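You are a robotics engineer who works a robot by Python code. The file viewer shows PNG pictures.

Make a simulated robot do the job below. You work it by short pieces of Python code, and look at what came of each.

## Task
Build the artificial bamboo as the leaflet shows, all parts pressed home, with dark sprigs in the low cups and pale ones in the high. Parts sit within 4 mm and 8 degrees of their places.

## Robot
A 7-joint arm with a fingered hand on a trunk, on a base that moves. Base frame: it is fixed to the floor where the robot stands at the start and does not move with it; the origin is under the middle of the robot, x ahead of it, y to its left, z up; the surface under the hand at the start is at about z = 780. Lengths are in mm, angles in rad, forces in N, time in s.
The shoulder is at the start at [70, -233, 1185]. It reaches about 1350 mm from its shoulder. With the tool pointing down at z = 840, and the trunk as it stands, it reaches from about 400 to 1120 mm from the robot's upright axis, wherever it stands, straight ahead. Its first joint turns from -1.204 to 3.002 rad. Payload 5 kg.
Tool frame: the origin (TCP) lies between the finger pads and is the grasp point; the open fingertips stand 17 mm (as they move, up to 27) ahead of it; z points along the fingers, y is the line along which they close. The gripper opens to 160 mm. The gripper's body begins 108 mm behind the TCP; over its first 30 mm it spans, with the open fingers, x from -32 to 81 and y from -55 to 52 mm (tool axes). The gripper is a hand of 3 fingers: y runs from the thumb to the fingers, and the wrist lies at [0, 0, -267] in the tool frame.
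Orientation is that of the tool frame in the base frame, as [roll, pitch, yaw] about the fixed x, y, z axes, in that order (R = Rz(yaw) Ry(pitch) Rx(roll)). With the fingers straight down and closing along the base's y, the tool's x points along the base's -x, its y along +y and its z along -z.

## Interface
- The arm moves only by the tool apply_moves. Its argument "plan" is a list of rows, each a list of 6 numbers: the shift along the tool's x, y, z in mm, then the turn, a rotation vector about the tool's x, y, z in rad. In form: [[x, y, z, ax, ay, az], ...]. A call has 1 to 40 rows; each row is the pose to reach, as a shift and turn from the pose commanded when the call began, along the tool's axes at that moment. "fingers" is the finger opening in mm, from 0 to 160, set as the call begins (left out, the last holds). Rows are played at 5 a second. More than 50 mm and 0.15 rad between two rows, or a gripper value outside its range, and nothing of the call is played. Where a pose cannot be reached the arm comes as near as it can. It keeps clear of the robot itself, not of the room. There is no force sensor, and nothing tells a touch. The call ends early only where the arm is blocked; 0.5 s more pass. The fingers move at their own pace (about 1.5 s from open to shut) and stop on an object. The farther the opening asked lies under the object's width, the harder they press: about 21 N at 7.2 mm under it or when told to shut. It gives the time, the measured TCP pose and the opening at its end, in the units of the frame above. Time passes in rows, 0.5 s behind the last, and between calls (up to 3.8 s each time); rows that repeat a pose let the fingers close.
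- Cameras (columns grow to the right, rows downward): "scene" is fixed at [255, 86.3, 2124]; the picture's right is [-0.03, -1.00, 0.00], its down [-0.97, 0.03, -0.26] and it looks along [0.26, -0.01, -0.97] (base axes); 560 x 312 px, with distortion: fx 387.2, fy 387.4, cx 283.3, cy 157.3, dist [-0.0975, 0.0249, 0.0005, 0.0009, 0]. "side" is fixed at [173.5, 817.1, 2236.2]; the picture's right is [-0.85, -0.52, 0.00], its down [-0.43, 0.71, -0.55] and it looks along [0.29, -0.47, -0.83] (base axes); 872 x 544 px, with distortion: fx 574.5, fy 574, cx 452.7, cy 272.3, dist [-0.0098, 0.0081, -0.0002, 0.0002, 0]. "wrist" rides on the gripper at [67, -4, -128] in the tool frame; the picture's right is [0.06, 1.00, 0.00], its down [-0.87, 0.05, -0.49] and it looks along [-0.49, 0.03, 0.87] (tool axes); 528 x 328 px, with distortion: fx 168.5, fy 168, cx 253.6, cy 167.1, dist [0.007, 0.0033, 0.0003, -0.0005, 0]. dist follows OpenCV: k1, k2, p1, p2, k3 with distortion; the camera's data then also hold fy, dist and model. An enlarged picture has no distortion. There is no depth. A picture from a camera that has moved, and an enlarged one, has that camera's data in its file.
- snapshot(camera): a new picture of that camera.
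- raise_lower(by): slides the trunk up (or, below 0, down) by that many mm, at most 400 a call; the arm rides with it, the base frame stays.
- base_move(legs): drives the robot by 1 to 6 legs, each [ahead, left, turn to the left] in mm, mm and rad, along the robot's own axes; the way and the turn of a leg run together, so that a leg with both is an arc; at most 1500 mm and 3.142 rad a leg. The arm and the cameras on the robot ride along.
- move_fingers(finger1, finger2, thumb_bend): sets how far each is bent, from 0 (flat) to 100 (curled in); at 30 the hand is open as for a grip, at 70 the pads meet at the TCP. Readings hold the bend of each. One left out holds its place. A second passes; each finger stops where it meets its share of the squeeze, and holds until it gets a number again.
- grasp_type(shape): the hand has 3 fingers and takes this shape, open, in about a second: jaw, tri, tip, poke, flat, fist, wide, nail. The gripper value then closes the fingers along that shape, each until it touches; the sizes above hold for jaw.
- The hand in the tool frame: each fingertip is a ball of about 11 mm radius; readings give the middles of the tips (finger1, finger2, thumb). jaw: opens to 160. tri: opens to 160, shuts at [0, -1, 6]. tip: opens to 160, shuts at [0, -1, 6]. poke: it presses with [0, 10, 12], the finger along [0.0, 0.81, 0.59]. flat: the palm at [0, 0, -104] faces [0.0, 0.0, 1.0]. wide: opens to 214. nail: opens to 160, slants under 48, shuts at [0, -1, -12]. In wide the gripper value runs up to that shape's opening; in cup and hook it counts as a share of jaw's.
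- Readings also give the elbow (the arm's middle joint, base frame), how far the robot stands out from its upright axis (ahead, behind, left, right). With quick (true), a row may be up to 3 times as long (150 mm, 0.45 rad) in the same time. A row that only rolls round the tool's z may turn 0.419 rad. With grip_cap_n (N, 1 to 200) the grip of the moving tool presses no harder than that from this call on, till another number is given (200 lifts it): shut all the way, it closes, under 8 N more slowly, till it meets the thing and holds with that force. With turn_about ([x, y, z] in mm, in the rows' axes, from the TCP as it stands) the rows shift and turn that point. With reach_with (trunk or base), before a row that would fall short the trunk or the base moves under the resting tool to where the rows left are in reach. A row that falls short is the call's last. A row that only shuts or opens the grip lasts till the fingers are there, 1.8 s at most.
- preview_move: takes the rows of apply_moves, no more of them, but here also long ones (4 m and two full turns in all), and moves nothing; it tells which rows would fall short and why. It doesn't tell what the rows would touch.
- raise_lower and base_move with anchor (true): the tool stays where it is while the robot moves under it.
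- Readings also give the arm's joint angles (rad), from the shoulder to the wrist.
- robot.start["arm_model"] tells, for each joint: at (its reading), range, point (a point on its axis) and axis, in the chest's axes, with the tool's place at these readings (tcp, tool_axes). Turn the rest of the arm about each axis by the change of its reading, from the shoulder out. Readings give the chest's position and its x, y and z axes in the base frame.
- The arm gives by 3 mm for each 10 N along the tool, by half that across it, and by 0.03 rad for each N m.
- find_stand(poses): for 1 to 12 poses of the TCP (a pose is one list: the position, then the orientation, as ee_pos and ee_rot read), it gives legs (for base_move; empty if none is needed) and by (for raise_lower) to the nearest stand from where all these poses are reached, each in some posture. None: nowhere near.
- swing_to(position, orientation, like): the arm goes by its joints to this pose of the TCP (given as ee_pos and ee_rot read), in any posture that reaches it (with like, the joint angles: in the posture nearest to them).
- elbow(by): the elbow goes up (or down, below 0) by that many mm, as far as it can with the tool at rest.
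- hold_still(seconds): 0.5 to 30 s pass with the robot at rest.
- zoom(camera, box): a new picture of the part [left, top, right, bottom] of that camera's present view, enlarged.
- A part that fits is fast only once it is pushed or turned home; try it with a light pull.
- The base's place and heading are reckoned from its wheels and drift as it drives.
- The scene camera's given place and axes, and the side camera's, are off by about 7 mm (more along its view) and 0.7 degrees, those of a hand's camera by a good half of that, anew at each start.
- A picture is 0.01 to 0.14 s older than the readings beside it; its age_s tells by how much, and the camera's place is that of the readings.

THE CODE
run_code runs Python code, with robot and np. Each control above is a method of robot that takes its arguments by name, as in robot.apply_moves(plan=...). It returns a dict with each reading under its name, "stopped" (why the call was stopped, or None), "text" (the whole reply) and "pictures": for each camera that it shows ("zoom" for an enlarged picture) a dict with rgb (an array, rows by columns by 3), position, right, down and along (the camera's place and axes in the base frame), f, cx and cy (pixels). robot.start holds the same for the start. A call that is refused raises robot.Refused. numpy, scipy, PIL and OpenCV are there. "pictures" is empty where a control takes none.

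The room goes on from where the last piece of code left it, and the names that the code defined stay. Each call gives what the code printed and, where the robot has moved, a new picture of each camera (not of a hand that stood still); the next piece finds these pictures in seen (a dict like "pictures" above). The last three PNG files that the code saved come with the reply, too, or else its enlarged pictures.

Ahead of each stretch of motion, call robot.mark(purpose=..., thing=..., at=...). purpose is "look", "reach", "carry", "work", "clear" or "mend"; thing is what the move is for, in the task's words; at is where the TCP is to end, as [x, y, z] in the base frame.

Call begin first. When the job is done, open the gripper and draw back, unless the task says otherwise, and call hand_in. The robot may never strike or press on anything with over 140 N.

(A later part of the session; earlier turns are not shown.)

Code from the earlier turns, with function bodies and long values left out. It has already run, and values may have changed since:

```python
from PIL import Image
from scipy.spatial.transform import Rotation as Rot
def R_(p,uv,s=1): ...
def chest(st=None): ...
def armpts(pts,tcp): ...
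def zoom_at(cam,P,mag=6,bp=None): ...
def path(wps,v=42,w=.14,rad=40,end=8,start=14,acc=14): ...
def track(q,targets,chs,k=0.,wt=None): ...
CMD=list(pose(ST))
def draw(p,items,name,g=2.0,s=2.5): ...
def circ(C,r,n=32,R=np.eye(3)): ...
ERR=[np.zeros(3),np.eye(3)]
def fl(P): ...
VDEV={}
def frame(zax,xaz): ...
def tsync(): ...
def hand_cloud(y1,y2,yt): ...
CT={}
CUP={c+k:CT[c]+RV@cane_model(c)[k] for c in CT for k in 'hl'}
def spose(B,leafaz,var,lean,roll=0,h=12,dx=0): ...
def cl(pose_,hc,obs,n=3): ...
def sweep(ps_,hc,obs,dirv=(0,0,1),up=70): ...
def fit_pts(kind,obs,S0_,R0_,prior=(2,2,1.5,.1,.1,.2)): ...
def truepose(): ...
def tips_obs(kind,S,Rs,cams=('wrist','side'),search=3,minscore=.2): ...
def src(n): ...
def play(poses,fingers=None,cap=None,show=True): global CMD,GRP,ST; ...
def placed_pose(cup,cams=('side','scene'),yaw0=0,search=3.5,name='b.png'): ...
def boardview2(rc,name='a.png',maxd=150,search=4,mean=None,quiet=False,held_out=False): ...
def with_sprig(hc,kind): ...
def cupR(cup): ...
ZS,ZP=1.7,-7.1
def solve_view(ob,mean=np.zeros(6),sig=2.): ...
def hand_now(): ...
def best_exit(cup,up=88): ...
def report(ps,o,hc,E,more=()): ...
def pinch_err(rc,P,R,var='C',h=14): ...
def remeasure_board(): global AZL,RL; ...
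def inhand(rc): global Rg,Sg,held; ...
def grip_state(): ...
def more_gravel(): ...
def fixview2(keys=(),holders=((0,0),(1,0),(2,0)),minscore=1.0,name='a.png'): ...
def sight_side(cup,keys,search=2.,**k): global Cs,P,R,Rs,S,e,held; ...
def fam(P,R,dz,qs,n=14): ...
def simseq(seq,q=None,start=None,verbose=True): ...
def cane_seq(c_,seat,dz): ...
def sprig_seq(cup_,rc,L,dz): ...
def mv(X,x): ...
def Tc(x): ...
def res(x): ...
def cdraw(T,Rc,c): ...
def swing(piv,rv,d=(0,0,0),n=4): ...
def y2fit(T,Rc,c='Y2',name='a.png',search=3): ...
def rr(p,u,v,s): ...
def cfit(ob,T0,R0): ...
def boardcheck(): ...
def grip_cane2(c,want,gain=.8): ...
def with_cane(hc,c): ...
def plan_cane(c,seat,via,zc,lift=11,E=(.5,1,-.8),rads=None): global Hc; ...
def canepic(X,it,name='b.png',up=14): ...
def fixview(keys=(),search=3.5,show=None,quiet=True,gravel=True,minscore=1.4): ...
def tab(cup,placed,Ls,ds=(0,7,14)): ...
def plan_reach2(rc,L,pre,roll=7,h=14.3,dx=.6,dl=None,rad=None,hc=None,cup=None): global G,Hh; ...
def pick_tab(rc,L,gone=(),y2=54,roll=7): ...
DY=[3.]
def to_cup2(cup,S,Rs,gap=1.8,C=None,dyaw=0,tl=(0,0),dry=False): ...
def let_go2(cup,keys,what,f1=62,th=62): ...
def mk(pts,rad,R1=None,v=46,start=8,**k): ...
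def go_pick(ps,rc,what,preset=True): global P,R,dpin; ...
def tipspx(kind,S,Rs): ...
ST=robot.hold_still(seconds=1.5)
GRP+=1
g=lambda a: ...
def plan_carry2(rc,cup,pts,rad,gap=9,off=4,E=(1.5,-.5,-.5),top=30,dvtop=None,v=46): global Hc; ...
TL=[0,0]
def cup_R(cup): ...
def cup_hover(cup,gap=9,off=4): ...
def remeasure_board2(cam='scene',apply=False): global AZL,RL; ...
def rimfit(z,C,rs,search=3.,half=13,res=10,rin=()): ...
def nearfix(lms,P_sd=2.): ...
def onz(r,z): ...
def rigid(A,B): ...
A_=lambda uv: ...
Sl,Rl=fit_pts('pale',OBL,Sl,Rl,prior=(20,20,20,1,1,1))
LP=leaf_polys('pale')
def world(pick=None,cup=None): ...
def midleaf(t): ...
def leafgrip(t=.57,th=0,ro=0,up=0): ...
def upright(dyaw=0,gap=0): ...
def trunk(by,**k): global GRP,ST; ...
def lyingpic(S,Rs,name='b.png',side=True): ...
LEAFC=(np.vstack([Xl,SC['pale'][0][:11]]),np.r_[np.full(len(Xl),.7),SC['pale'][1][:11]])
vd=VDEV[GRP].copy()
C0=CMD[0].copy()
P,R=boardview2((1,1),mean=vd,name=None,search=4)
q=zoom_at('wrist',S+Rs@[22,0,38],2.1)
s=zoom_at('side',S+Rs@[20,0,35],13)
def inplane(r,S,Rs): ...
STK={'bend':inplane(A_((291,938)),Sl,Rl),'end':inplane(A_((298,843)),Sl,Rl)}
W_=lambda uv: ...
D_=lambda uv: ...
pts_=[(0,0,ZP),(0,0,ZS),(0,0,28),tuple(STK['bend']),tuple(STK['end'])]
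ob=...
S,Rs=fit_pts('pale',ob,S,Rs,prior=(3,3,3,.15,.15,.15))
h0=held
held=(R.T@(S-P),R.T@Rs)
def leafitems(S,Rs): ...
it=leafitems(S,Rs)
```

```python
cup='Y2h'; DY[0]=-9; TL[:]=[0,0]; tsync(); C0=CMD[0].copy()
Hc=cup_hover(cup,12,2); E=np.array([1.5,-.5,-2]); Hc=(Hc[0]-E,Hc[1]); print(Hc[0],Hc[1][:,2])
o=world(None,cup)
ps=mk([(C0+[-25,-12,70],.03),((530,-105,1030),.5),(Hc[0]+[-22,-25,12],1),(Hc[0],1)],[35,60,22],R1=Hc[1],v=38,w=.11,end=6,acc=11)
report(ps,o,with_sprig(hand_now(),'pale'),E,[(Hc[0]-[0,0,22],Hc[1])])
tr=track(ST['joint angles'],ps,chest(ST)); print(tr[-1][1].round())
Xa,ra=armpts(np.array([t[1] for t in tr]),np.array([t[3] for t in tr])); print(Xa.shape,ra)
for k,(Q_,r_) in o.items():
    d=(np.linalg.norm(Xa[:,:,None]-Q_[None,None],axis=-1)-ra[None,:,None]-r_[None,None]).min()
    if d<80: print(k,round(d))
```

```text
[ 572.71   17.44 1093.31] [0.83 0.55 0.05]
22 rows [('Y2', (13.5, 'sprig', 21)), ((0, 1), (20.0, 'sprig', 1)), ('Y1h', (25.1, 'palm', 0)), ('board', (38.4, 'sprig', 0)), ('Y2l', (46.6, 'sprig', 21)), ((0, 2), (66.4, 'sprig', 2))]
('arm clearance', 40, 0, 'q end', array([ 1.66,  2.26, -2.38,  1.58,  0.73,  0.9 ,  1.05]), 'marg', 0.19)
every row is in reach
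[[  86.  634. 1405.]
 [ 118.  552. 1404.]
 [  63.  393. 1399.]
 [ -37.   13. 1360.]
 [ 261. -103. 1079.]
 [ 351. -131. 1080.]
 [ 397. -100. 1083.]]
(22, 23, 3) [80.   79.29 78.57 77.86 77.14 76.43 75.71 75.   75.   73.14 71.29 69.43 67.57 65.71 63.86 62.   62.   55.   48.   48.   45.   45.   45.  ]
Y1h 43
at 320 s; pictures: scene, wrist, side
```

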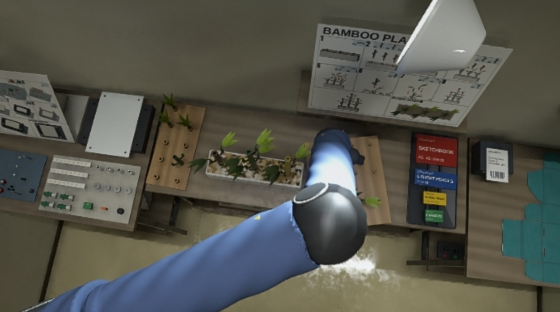

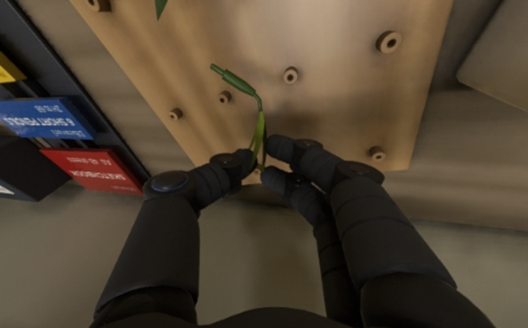

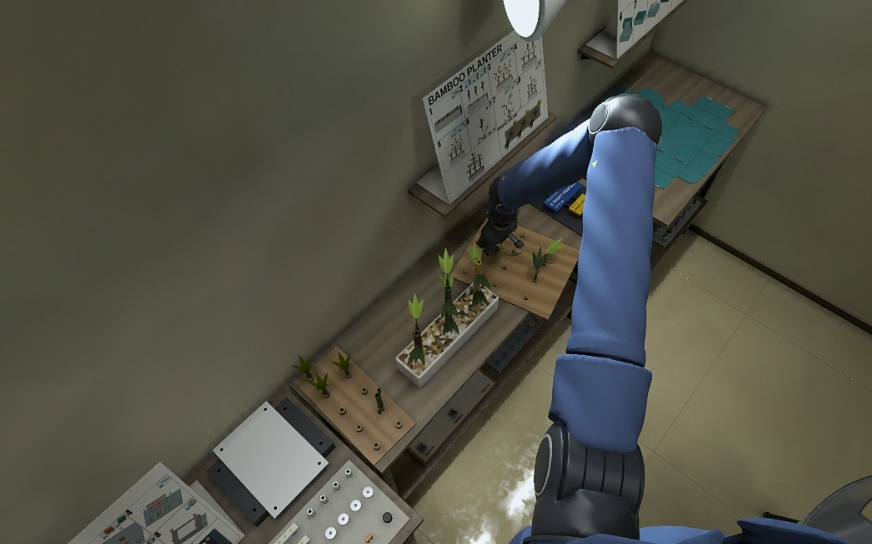

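```python
robot.mark(purpose='mend',thing='fallen pale sprig, to the high cup of the upper yellow cane',at=fl(Hc[0]-[0,0,20]))
play(ps); print(ST['fingertips'],ST['bend'])
P,R=truepose(); S,Rs=P+R@held[0],R@held[1]
def cupviews(S,Rs,name='b.png',cams=(('wrist',3.2,2.5),('side',18,1.5),('scene',14,2.6)),C=None,g=2.5):
    C=CUP[cup] if C is None else C
    it=leafitems(S,Rs)+[(circ(C,4.9),(0,255,255)),(circ(CT[cup[:2]],8.3),(0,255,255))]; A=[]; cupviews.q={}
    for cam,mag,sc in cams:
        q=zoom_at(cam,S+Rs@[0,0,8],mag); a=draw(q,it,None,g,sc); x0=a.shape[1]//2-250; cupviews.q[cam]=(q,sc,x0-500*len(A)); A.append(a[:810,x0:x0+500])
    Image.fromarray(np.hstack(A)).save(name)
def CV(cam,uv): q,sc,x0=cupviews.q[cam]; return R_(q,(uv[0]+x0,uv[1]),sc)
cupviews(S,Rs)
```

```text
t 325.1 rows 22 tcp [ 572.4   18.6 1091. ] err [-0.31  1.16 -2.31] rot err(mrad) [-4. -0. -4.] gap 5.3 q [ 1.59  2.28 -2.3   1.64  0.72  0.87  1.05] elb [ -41.   16. 1366.]
[[15.5, 13.1, 5.8], [-14.6, 11.6, 6.0], [-0.6, -13.1, 4.7]] [69.0, 70.0, 69.0]
at 325 s; pictures: scene, wrist, side, b.png
```

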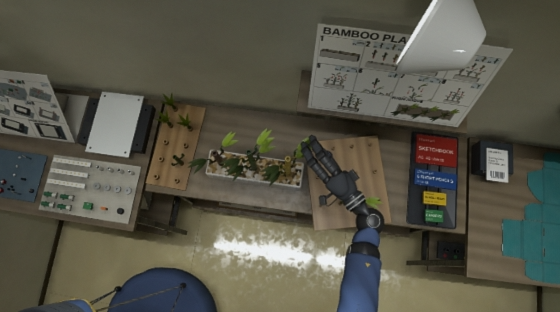

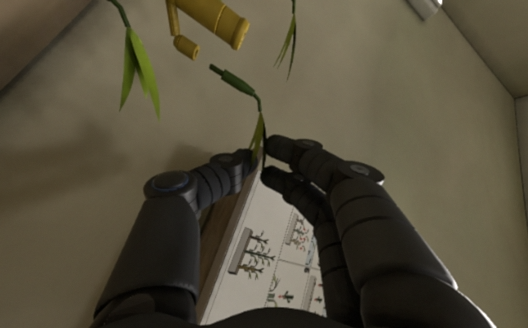

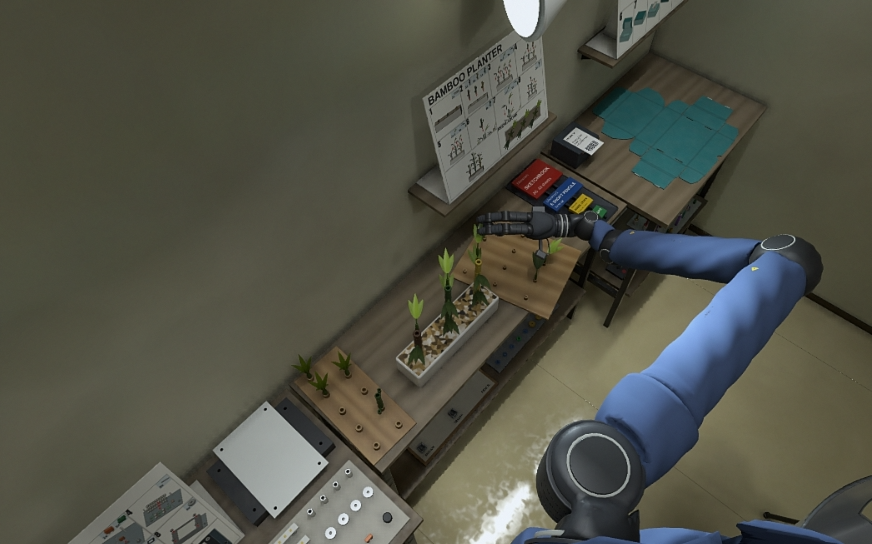

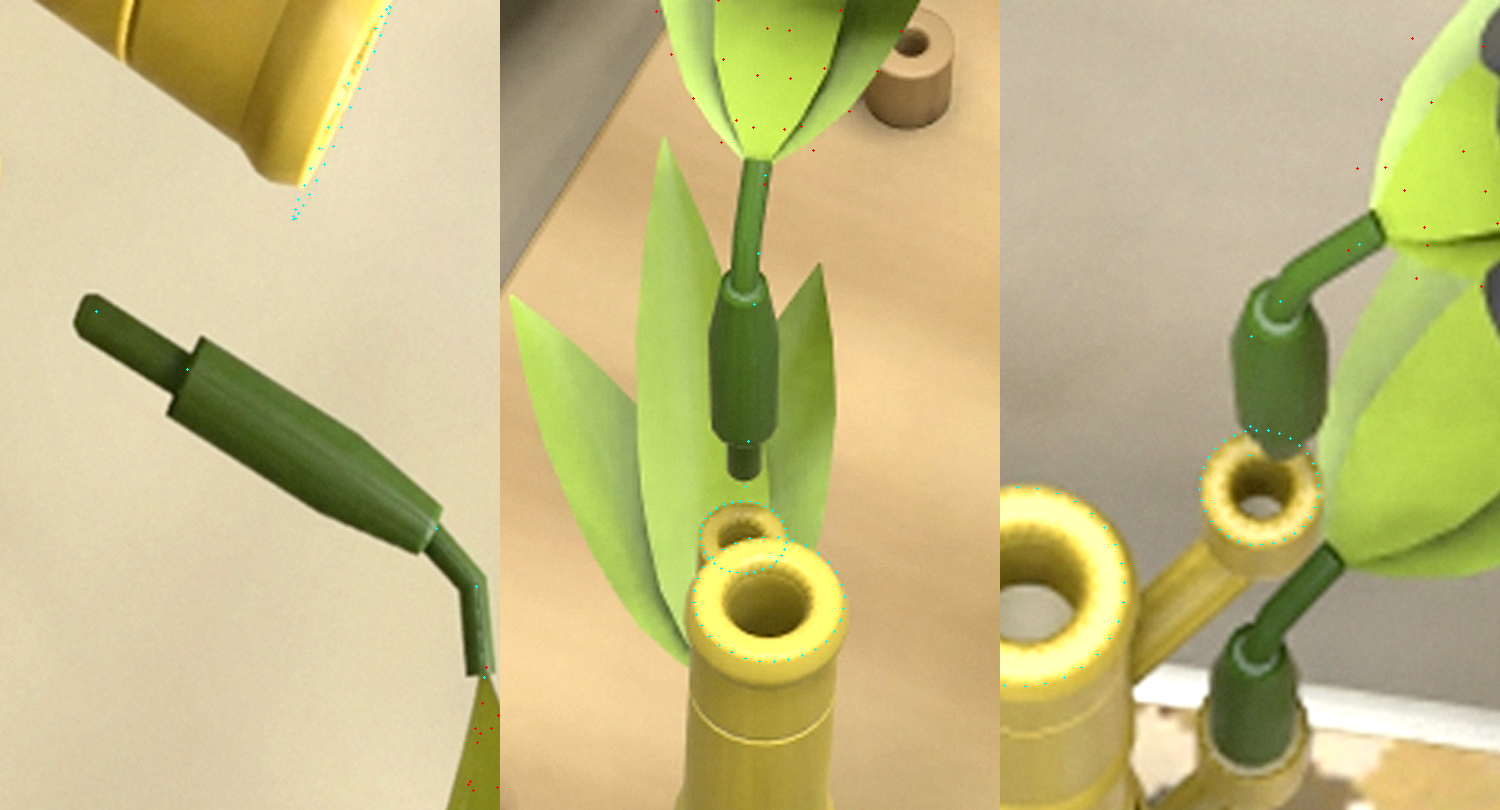

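```python
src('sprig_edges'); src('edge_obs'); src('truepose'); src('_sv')
zc=zoom_at('wrist',CUP[cup]+[-4,6,8],4.2); Image.fromarray(draw(zc,[(circ(CUP[cup],4.9),(255,0,0)),(circ(CT['Y2'],8.3),(255,0,0))]+leafitems(S,Rs)[3:],None,2.2,2.6)).save('a.png')
```

```text
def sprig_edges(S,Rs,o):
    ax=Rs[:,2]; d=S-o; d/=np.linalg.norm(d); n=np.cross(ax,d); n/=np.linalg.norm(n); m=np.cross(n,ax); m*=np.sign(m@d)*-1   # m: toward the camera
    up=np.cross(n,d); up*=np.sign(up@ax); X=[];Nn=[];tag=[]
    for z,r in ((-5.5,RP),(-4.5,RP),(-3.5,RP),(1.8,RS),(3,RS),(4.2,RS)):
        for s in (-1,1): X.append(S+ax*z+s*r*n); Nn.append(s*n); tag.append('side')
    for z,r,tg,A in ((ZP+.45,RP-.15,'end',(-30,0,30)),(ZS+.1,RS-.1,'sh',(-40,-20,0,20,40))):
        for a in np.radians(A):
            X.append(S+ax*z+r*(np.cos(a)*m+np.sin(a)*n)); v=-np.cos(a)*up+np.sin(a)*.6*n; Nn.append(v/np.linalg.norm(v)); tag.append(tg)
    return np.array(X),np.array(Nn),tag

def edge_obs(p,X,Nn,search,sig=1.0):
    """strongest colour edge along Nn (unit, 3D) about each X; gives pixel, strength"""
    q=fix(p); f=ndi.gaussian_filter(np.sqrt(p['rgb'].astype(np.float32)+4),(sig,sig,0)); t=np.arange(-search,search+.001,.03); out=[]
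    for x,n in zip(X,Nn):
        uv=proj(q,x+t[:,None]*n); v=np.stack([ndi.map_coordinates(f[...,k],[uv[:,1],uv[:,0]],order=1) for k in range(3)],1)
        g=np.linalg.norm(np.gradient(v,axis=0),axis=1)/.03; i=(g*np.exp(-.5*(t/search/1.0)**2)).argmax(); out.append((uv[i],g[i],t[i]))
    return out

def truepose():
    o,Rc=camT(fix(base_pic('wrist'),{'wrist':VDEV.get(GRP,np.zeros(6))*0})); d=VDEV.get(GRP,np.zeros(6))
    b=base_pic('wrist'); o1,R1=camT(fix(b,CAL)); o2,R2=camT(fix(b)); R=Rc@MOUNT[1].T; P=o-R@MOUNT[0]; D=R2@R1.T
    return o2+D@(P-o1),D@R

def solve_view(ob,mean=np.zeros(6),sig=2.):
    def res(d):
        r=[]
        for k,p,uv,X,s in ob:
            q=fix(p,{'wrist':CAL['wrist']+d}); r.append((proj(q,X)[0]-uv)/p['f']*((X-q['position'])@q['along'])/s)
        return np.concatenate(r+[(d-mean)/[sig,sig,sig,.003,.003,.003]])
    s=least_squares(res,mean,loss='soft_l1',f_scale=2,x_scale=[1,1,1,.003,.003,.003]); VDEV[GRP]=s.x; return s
at 325 s; pictures: a.png
```

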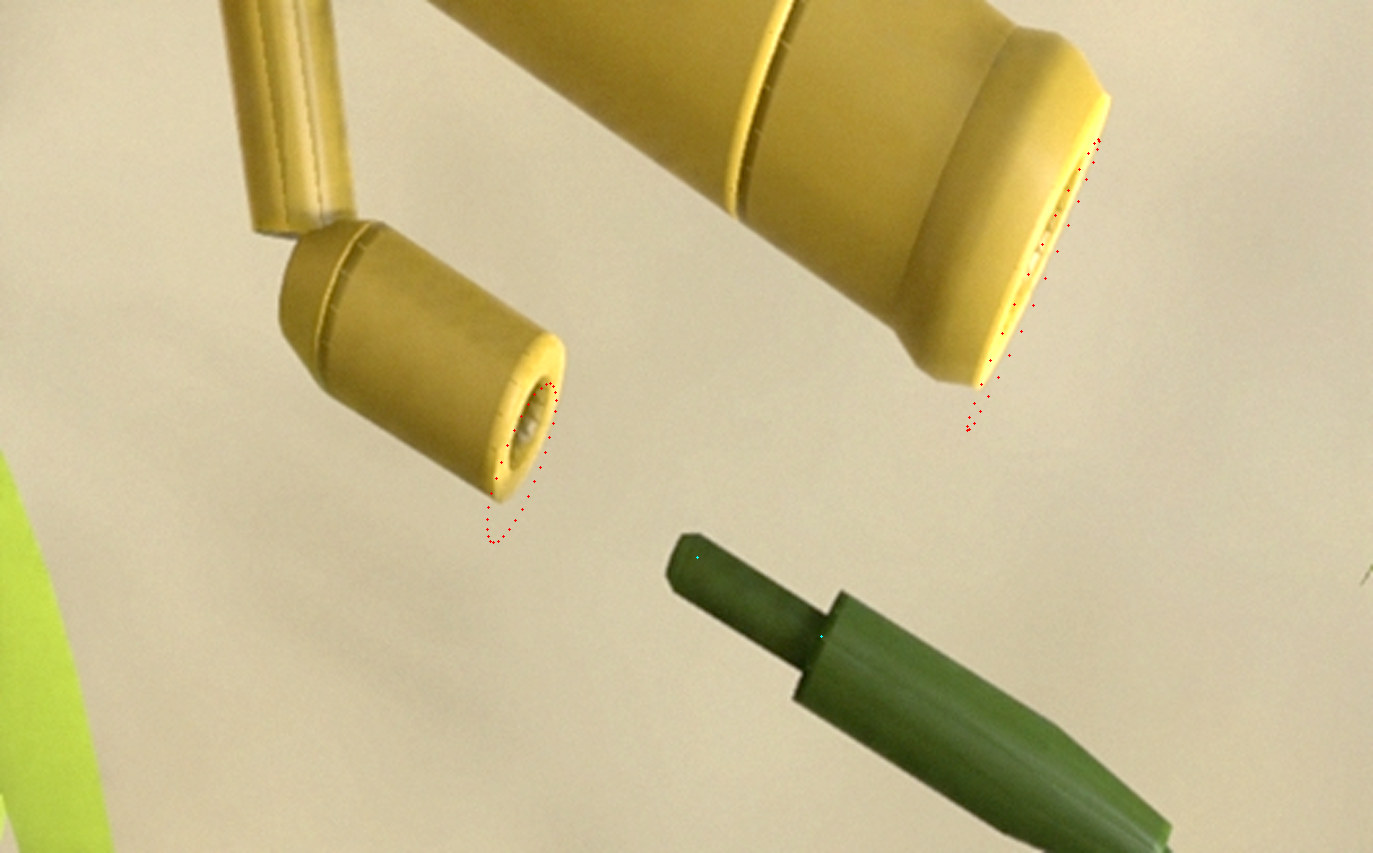

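```python
def wristfix(zc,uvs,sc):
    ob=[(k,zc,np.array([(uv[0]+.5)/sc-.5,(uv[1]+.5)/sc-.5]),X,.1) for k,(X,uv) in enumerate(uvs)]
    s=solve_view(ob,np.zeros(6),2.); P,R=truepose(); print('dev',s.x[:3],(1000*s.x[3:]).round(1),'cost',round(s.cost,1),'true-cmd',P-CMD[0]); return P,R
P,R=wristfix(zc,[(CUP[cup],(532,420)),(CT['Y2'],(1044,241))],2.6); tsync()
ob=[((0,0,ZS),R_(zc,(819,645),2.6),.15),((0,0,ZP-.4),R_(zc,(676,553),2.6),.15),((0,0,28),CV('wrist',(430,531)),.2),(tuple(STK['bend']),CV('wrist',(473,585)),.3),(tuple(STK['end']),CV('wrist',(480,675)),.3),
    ((0,0,ZP),CV('side',(744,467)),.3),((0,0,ZS),CV('side',(744,418)),.3),((0,0,28),CV('side',(745,285)),.3),(tuple(STK['end']),CV('side',(758,160)),.4),
    ((0,0,28),CV('scene',(1273,308)),.4),(tuple(STK['end']),CV('scene',(1380,224)),.4),((0,0,ZS),CV('scene',(1281,405)),.6)]
S,Rs=fit_pts('pale',ob,P+R@held[0],R@held[1],prior=(4,4,4,.15,.15,.2))
tp,ims_,lb_=tips_obs('pale',S,Rs,('side','scene'),4,.2); print(lb_)
h0=held; held=(R.T@(S-P),R.T@Rs); e=S+Rs@[0,0,ZP]-CUP[cup]; print('held chg',held[0]-h0[0],'e',e); cupviews(S,Rs)
```

```text
dev [-0.84  2.31  0.66] [-0.7 -1.2  1. ] cost 1.1 true-cmd [ 0.84 -0.08 -1.93]
resid [('pt', 0.42), ('pt', 0.57), ('pt', 0.36), ('pt', 0.19), ('pt', 0.12), ('pt', 0.46), ('pt', 0.12), ('pt', 0.25), ('pt', 0.64), ('pt', 0.16), ('pt', 0.4), ('pt', 0.18)] seat [ 563.36   63.08 1031.48] tilt [1.1  1.45] yaw -69.8 peg sd [0.24 0.17 0.15]
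['si0 0.054', 'si1 0.05', 'si2 0.371', 'sc0 0.03', 'sc1 0.048', 'sc2 0.045']
held chg [-0.27 -0.58  0.64] e [ 1.16 -1.71 11.54]
at 325 s; pictures: b.png
```

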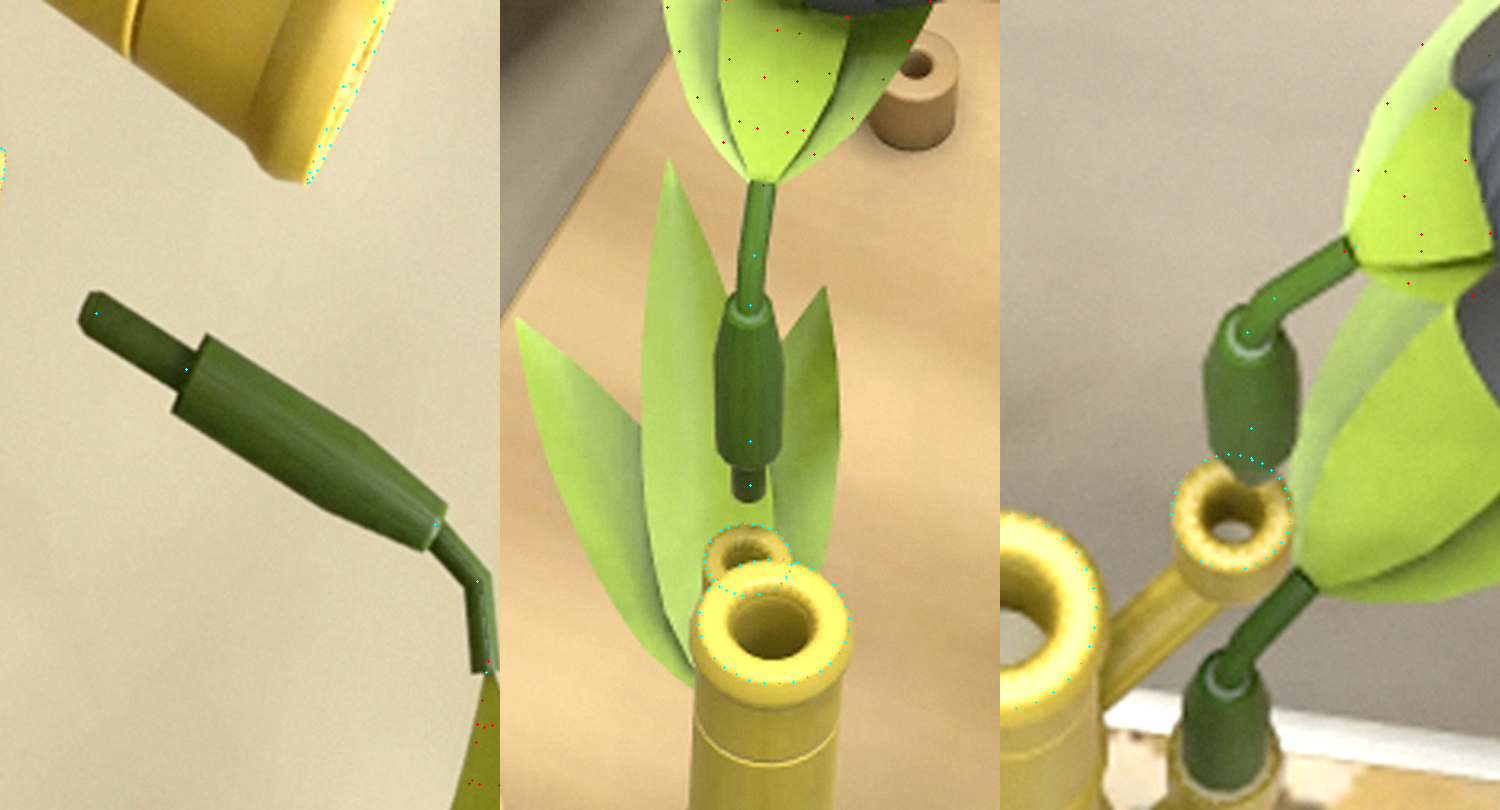

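```python
to_cup2(cup,S,Rs,2.2,CUP[cup],dyaw=-12,tl=(0,0))
P,R=truepose(); S,Rs=P+R@held[0],R@held[1]
def closeviews(S,Rs,name='b.png'):
    it=leafitems(S,Rs)[3:]+[(circ(CUP[cup],4.9),(255,0,0))]; A=[]; cupviews.q={}
    for cam,mag,sc in (('wrist',6,2.5),('side',28,1.5),('scene',22,2.6)):
        q=zoom_at(cam,CUP[cup]+[0,0,5],mag); a=draw(q,it,None,2.3,sc); x0=a.shape[1]//2-250; cupviews.q[cam]=(q,sc,x0-500*len(A)); A.append(a[:810,x0:x0+500])
    Image.fromarray(np.hstack(A)).save(name)
closeviews(S,Rs)
```

```text
[('Y1h', 53.3, 'th'), ('Y1h', 48.3, 'th')] ('arm clearance', 118, 0, 'q end', array([ 1.67,  2.27, -2.35,  1.58,  0.73,  0.94,  1.09]), 'marg', 0.22)
t 325.9 rows 2 tcp [ 571.5   19.8 1082.6] err [-0.25  2.02 -0.39] rot err(mrad) [-3. -0. -2.] gap 5.3 q [ 1.65  2.28 -2.34  1.6   0.73  0.93  1.07] elb [ -39.   18. 1341.]
[[15.5, 13.1, 5.8], [-14.6, 11.6, 6.0], [-0.6, -13.1, 4.7]]
at 326 s; pictures: scene, wrist, side, b.png
```

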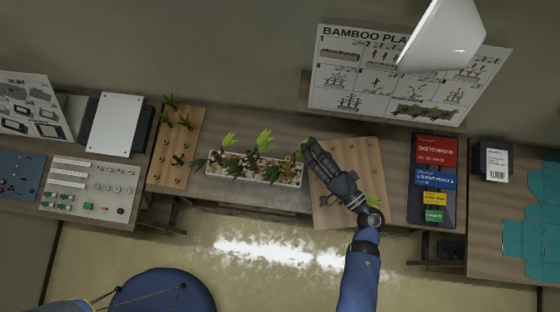

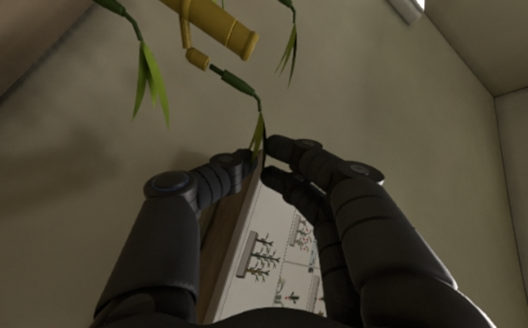

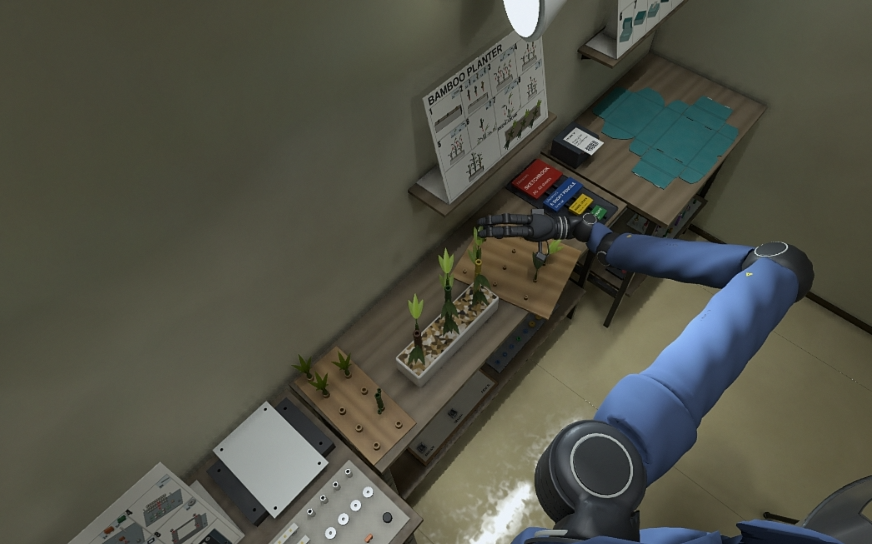

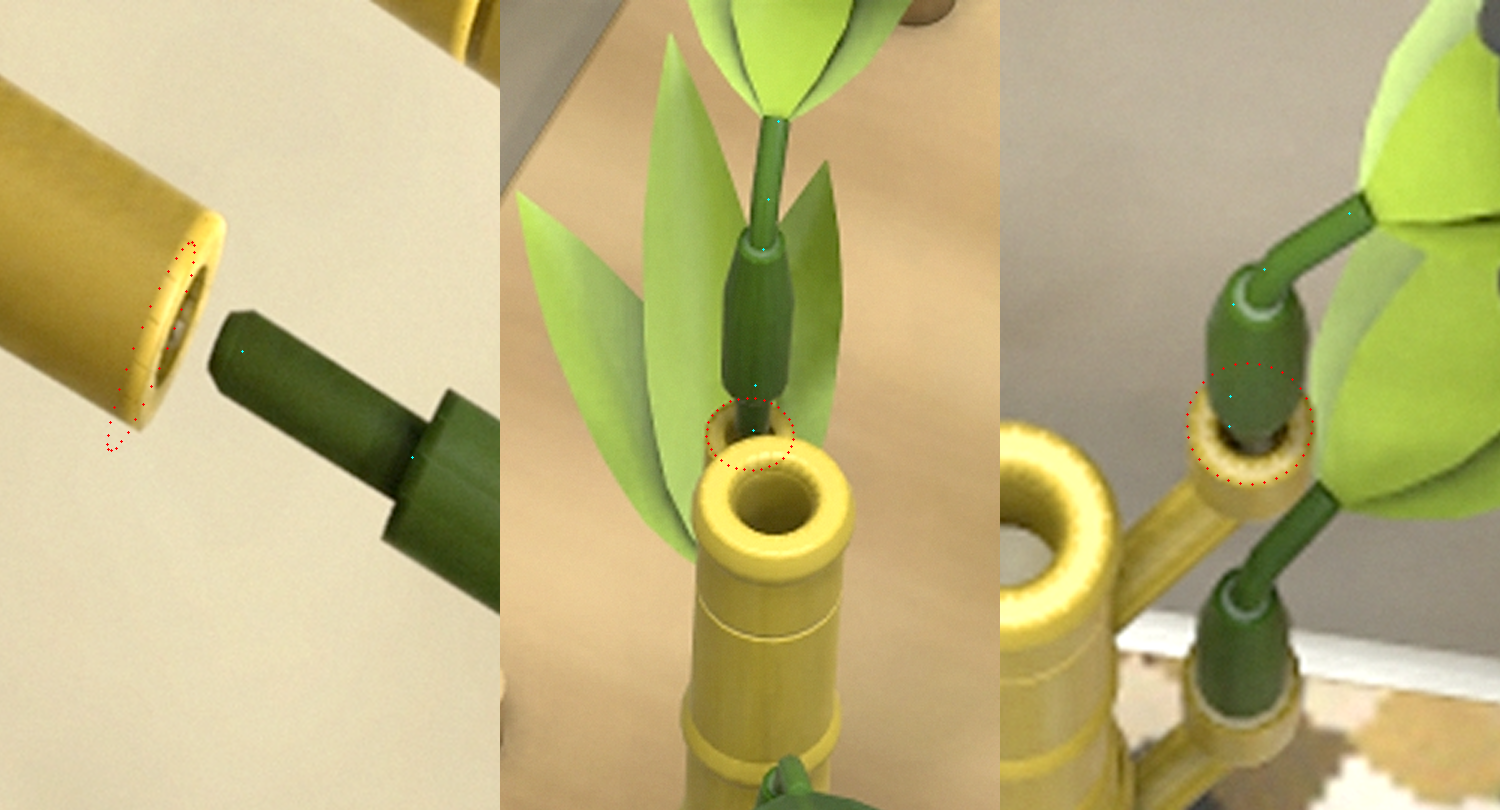

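```python
C0=CMD[0].copy(); play([(C0+[0,0,-z],CMD[1]) for z in (2.5,5.5,8.5,10.6)]); print(ST['fingertips'])
P,R=truepose(); S,Rs=P+R@held[0],R@held[1]; closeviews(S,Rs)
```

```text
t 327.0 rows 4 tcp [ 572.6   19.2 1073. ] err [0.85 1.42 0.61] rot err(mrad) [-3. -2. -3.] gap 5.3 q [ 1.67  2.27 -2.36  1.59  0.73  0.94  1.06] elb [ -35.   17. 1333.]
[[15.5, 13.1, 5.8], [-14.6, 11.6, 6.0], [-0.6, -13.1, 4.7]]
at 327 s; pictures: scene, wrist, side, b.png
```

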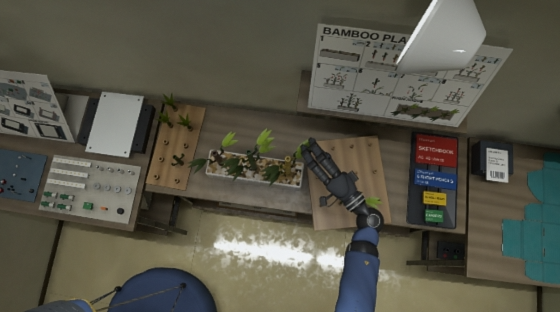

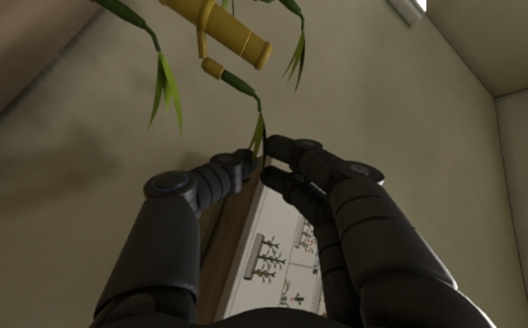

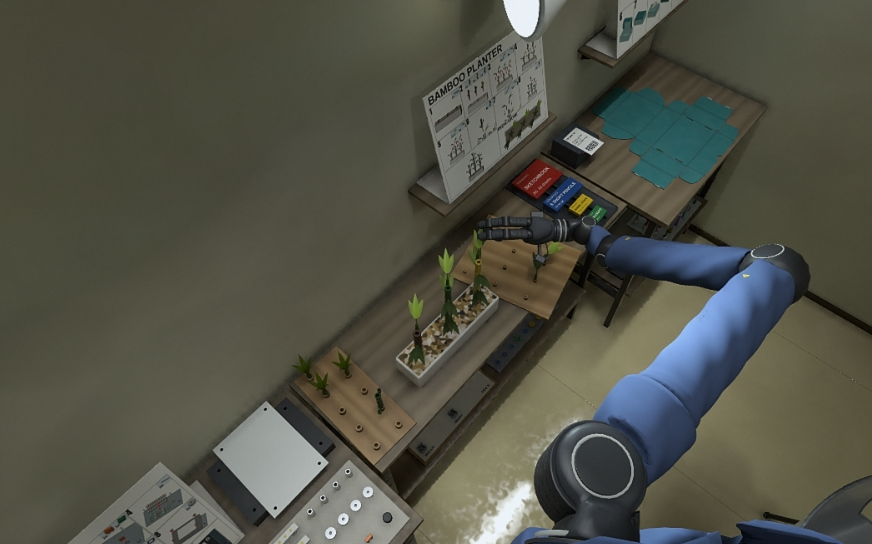

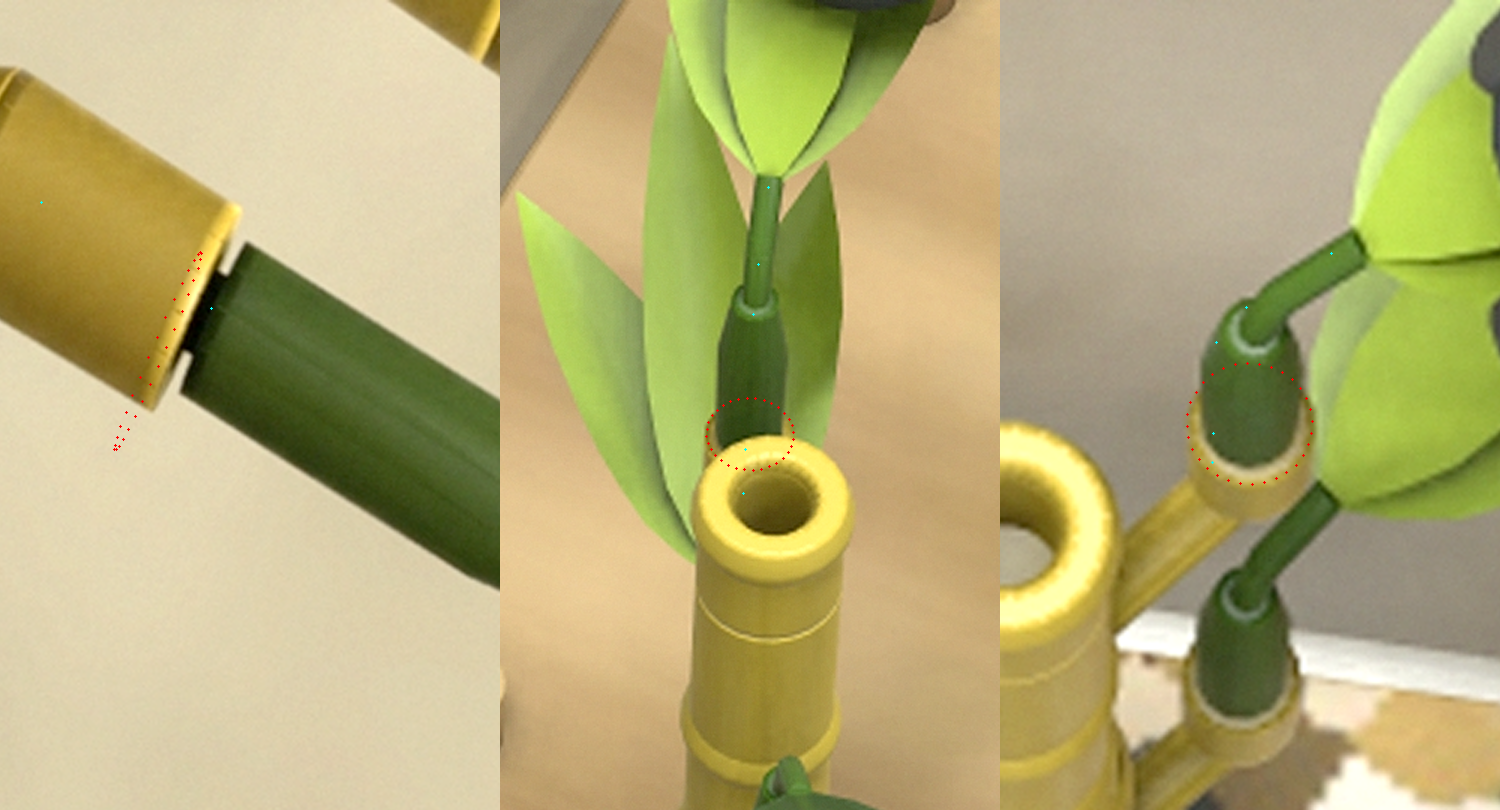

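```python
print(cl((CMD[0]+ERR[0],CMD[1]),hand_cloud(36,36,-37),world(None,cup)))
robot.mark(purpose='clear',thing='pale sprig standing in the high cup of the upper yellow cane',at=fl(CMD[0]))
play([(CMD[0],CMD[1])],fingers=48,cap=200); print(ST['fingertips'])
S,Rs=placed_pose(cup,cams=('side','scene'),yaw0=-12,search=5,name='a.png'); closeviews(S,Rs)
```

```text
[('Y1h', 21.7, 'th'), ('Y2', 59.6, 'f1t'), ('shelf', 71.9, 'f2t')]
t 328.4 rows 1 tcp [ 572.5   19.4 1072.8] err [0.75 1.62 0.41] rot err(mrad) [-6. -2. -2.] gap 48.6 q [ 1.67  2.27 -2.36  1.59  0.73  0.94  1.06] elb [ -35.   17. 1333.]
[[15.2, 34.2, 6.5], [-15.5, 34.3, 5.8], [0.4, -35.7, 5.7]]
resid [('tip2', 0.01), ('pt', 0.0)] seat [ 562.06   64.61 1012.2 ] tilt [-0.01  0.01] yaw -68.1 peg sd [0.29 0.3  0.69]
Y2h seat-cup [-0.    0.   -0.65]
at 328 s; pictures: scene, wrist, side, a.png, b.png
```

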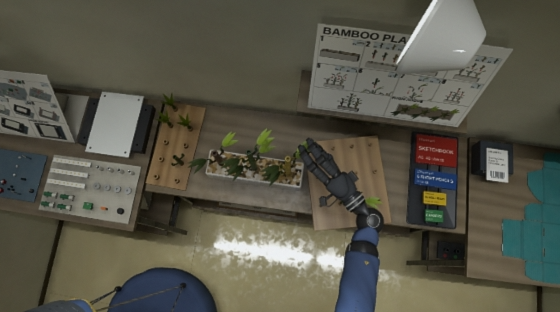

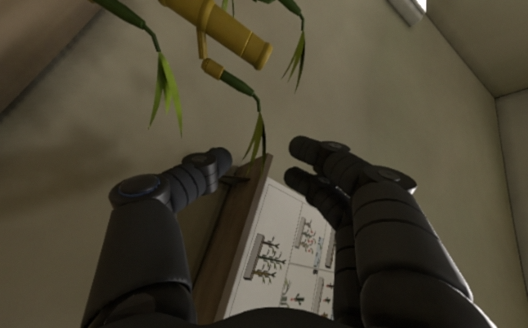

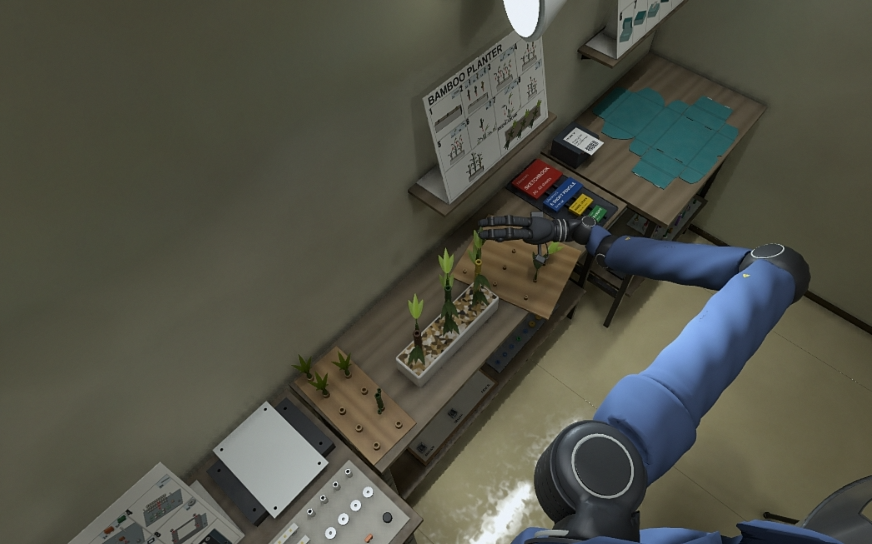

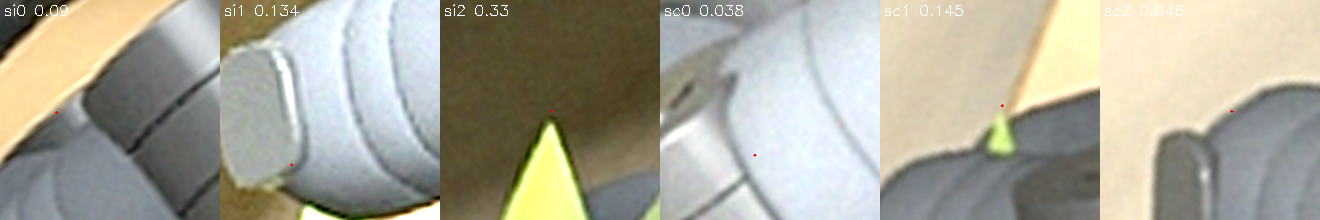

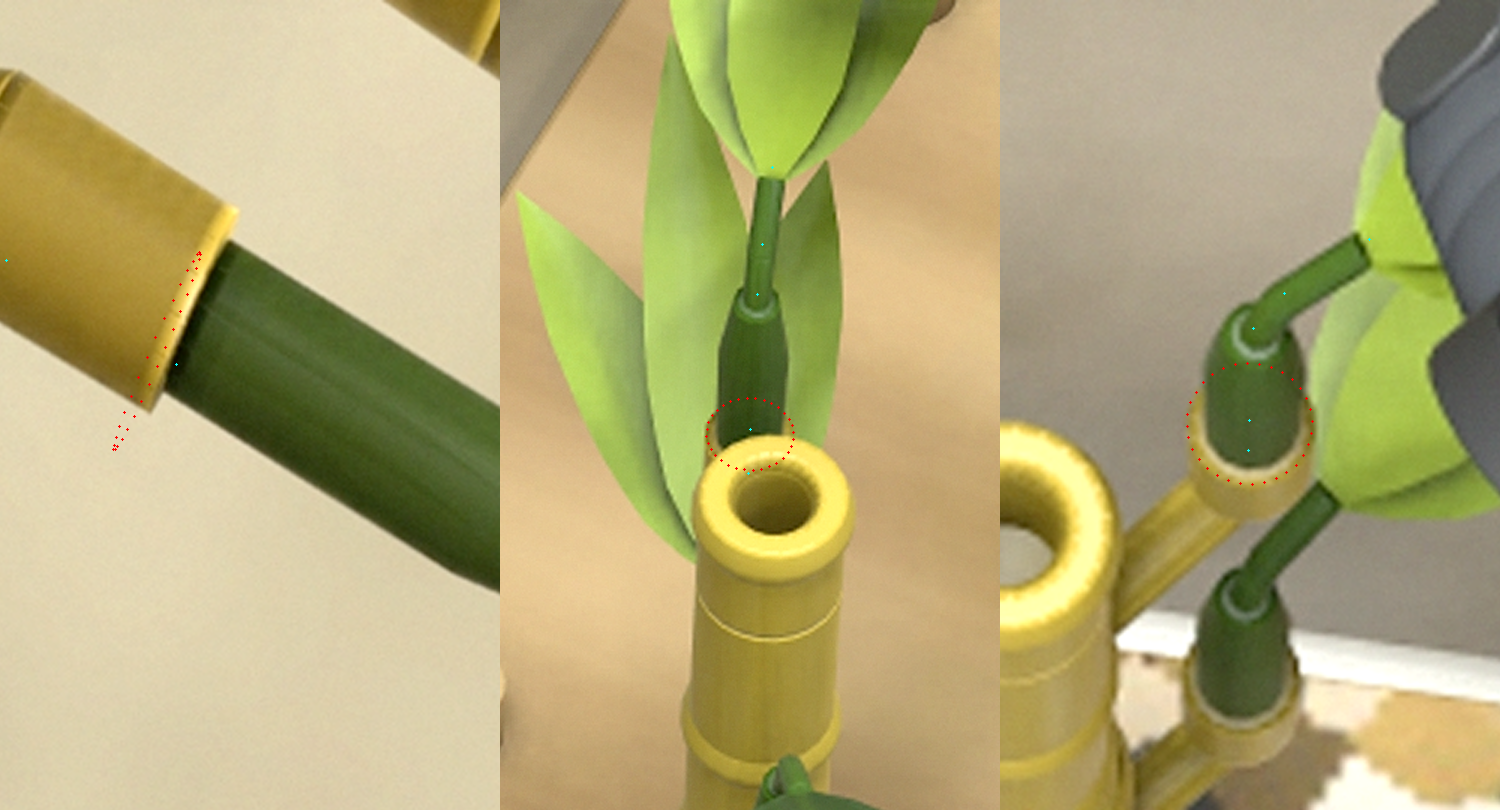

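```python
P,R=wristfix(cupviews.q['wrist'][0],[(CUP[cup],(193-0+cupviews.q['wrist'][2],308))],2.5); tsync()
YW=-68.5; PN=spose(CUP[cup],YW,'C',8.5,8,13.3,.3); C0=CMD[0].copy(); zt=CMD[1][:,2]
o=world(None,cup); o['own']=(CUP[cup]-[0,0,ZS]+LEAFC[0][:-11]@frame([0,0,1],YW).T,LEAFC[1][:-11])
hc=hand_cloud(25,54,-20); o2={k:v for k,v in o.items() if isinstance(k,str)}
for dv in ((0,0),(-6,0),(-6,3),(-6,-3),(-10,0)):
    d=frame([0,0,1],YW)@[dv[0],dv[1],75]; print(dv,sweep(PN,hc,o2,d/np.linalg.norm(d),77))
Hh=(PN[0]+frame([0,0,1],YW)@[-6,0,75],PN[1]); print(np.degrees(Rot.from_matrix(PN[1]@CMD[1].T).magnitude()),Hh[0])
ps=mk([(C0-50*zt,0),((515,10,1125),.45),(Hh[0]+[-12,-3,12],.95),(Hh[0],1)],[25,40,15],start=10)
report(ps,o,hand_now(),ERR[0],[PN])
```

```text
dev [-1.83  1.75  0.56] [-0.5 -0.4 -0.3] cost 0.8 true-cmd [ 0.84  0.72 -1.72]
(0, 0) [('Y2', 7.8, 'f1t'), ('own', 8.5, 'tht'), ('shelf', 12.7, 'th')]
(-6, 0) [('Y2', 7.4, 'f1t'), ('own', 9.8, 'tht'), ('Y2l', 13.0, 'f2t')]
(-6, 3) [('Y2', 7.2, 'f1t'), ('own', 10.7, 'tht'), ('Y2l', 13.0, 'f2t')]
(-6, -3) [('Y2', 7.6, 'f1t'), ('own', 9.0, 'tht'), ('Y2l', 13.0, 'f2t')]
(-10, 0) [('Y2', 7.1, 'f1t'), ('own', 10.8, 'tht'), ('Y2l', 13.0, 'f2t')]
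131.2689957332747 [ 565.59   76.51 1106.02]
23 rows [('own', (12.7, 'tht', 1)), ('shelf', (16.4, 'th', 22)), ('Y1h', (24.3, 'th', 0)), ('G2h', (35.3, 'tht', 22)), ('Y2', (58.7, 'f1t', 0))]
('arm clearance', 31, 26, 'q end', array([-0.57,  2.46, -1.05,  1.85,  0.2 ,  0.61, -0.61]), 'marg', 0.0)
every row is in reach
at 328 s; pictures: scene, wrist, side
```

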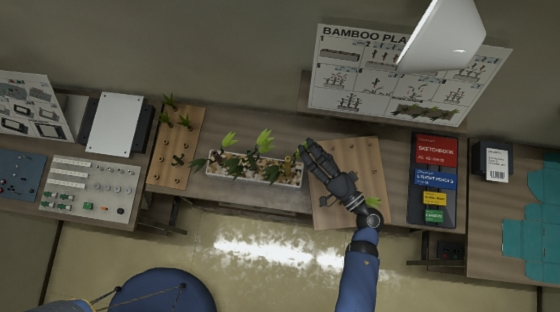

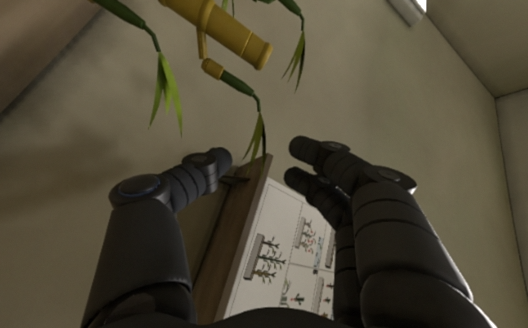

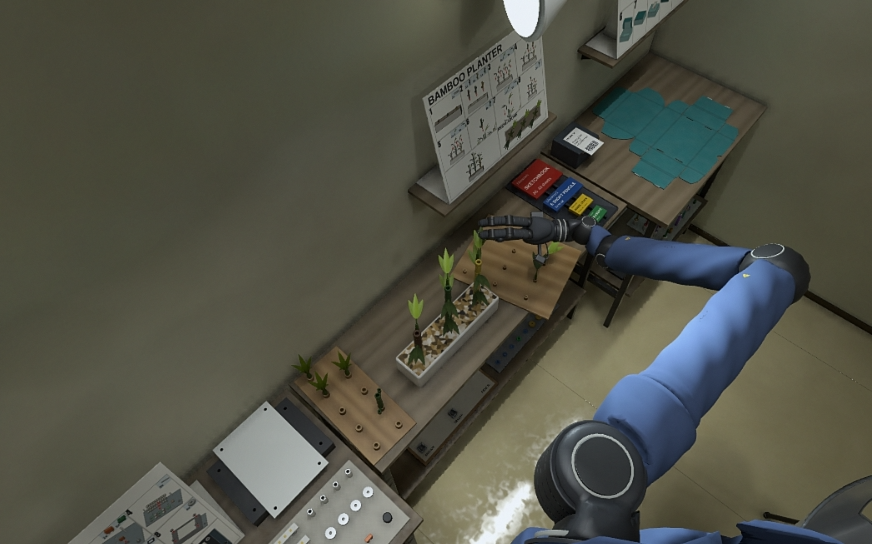

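```python
Hh=(PN[0]+frame([0,0,1],YW)@[-6,1,58],PN[1])
for via in (((515,5,1092),.4),((510,15,1085),.5)):
    ps=mk([(C0-48*zt,0),via,(Hh[0]+[-16,-6,8],.95),(Hh[0],1)],[25,40,15],start=10)
    report(ps,o,hand_now(),ERR[0],[PN]); tr=track(ST['joint angles'],ps,chest(ST)); print([round(t[0][1],2) for t in tr])
print(cl(Hh,hc,o2))
```

```text
23 rows [('own', (-9.8, 'th', 15)), ('shelf', (6.9, 'th', 22)), ('Y1h', (24.3, 'th', 0)), ('G2h', (30.7, 'tht', 22)), ('Y2', (44.7, 'tht', 17))]
('arm clearance', 31, 26, 'q end', array([-0.62,  2.49, -1.07,  1.85,  0.28,  0.6 , -0.58]), 'marg', 0.0)
every row is in reach
[np.float64(2.28), np.float64(2.31), np.float64(2.28), np.float64(2.23), np.float64(2.18), np.float64(2.13), np.float64(2.08), np.float64(2.04), np.float64(2.0), np.float64(1.98), np.float64(1.98), np.float64(2.01), np.float64(2.07), np.float64(2.15), np.float64(2.24), np.float64(2.33), np.float64(2.42), np.float64(2.51), np.float64(2.56), np.float64(2.55), np.float64(2.56), np.float64(2.56), np.float64(2.56)]
23 rows [('own', (-11.1, 'th', 15)), ('shelf', (6.9, 'th', 22)), ('Y1h', (24.3, 'th', 0)), ('G2h', (30.7, 'tht', 22)), ('Y2', (42.3, 'tht', 17))]
('arm clearance', 31, 26, 'q end', array([-0.62,  2.49, -1.07,  1.85,  0.28,  0.6 , -0.58]), 'marg', 0.0)
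every row is in reach
[np.float64(2.28), np.float64(2.31), np.float64(2.28), np.float64(2.23), np.float64(2.18), np.float64(2.13), np.float64(2.08), np.float64(2.04), np.float64(2.0), np.float64(1.98), np.float64(1.98), np.float64(2.02), np.float64(2.08), np.float64(2.16), np.float64(2.25), np.float64(2.34), np.float64(2.43), np.float64(2.51), np.float64(2.56), np.float64(2.55), np.float64(2.56), np.float64(2.56), np.float64(2.56)]
[('shelf', 16.2, 'th'), ('own', 24.3, 'tht'), ('G2h', 33.5, 'tht')]
at 328 s; pictures: scene, wrist, side
```

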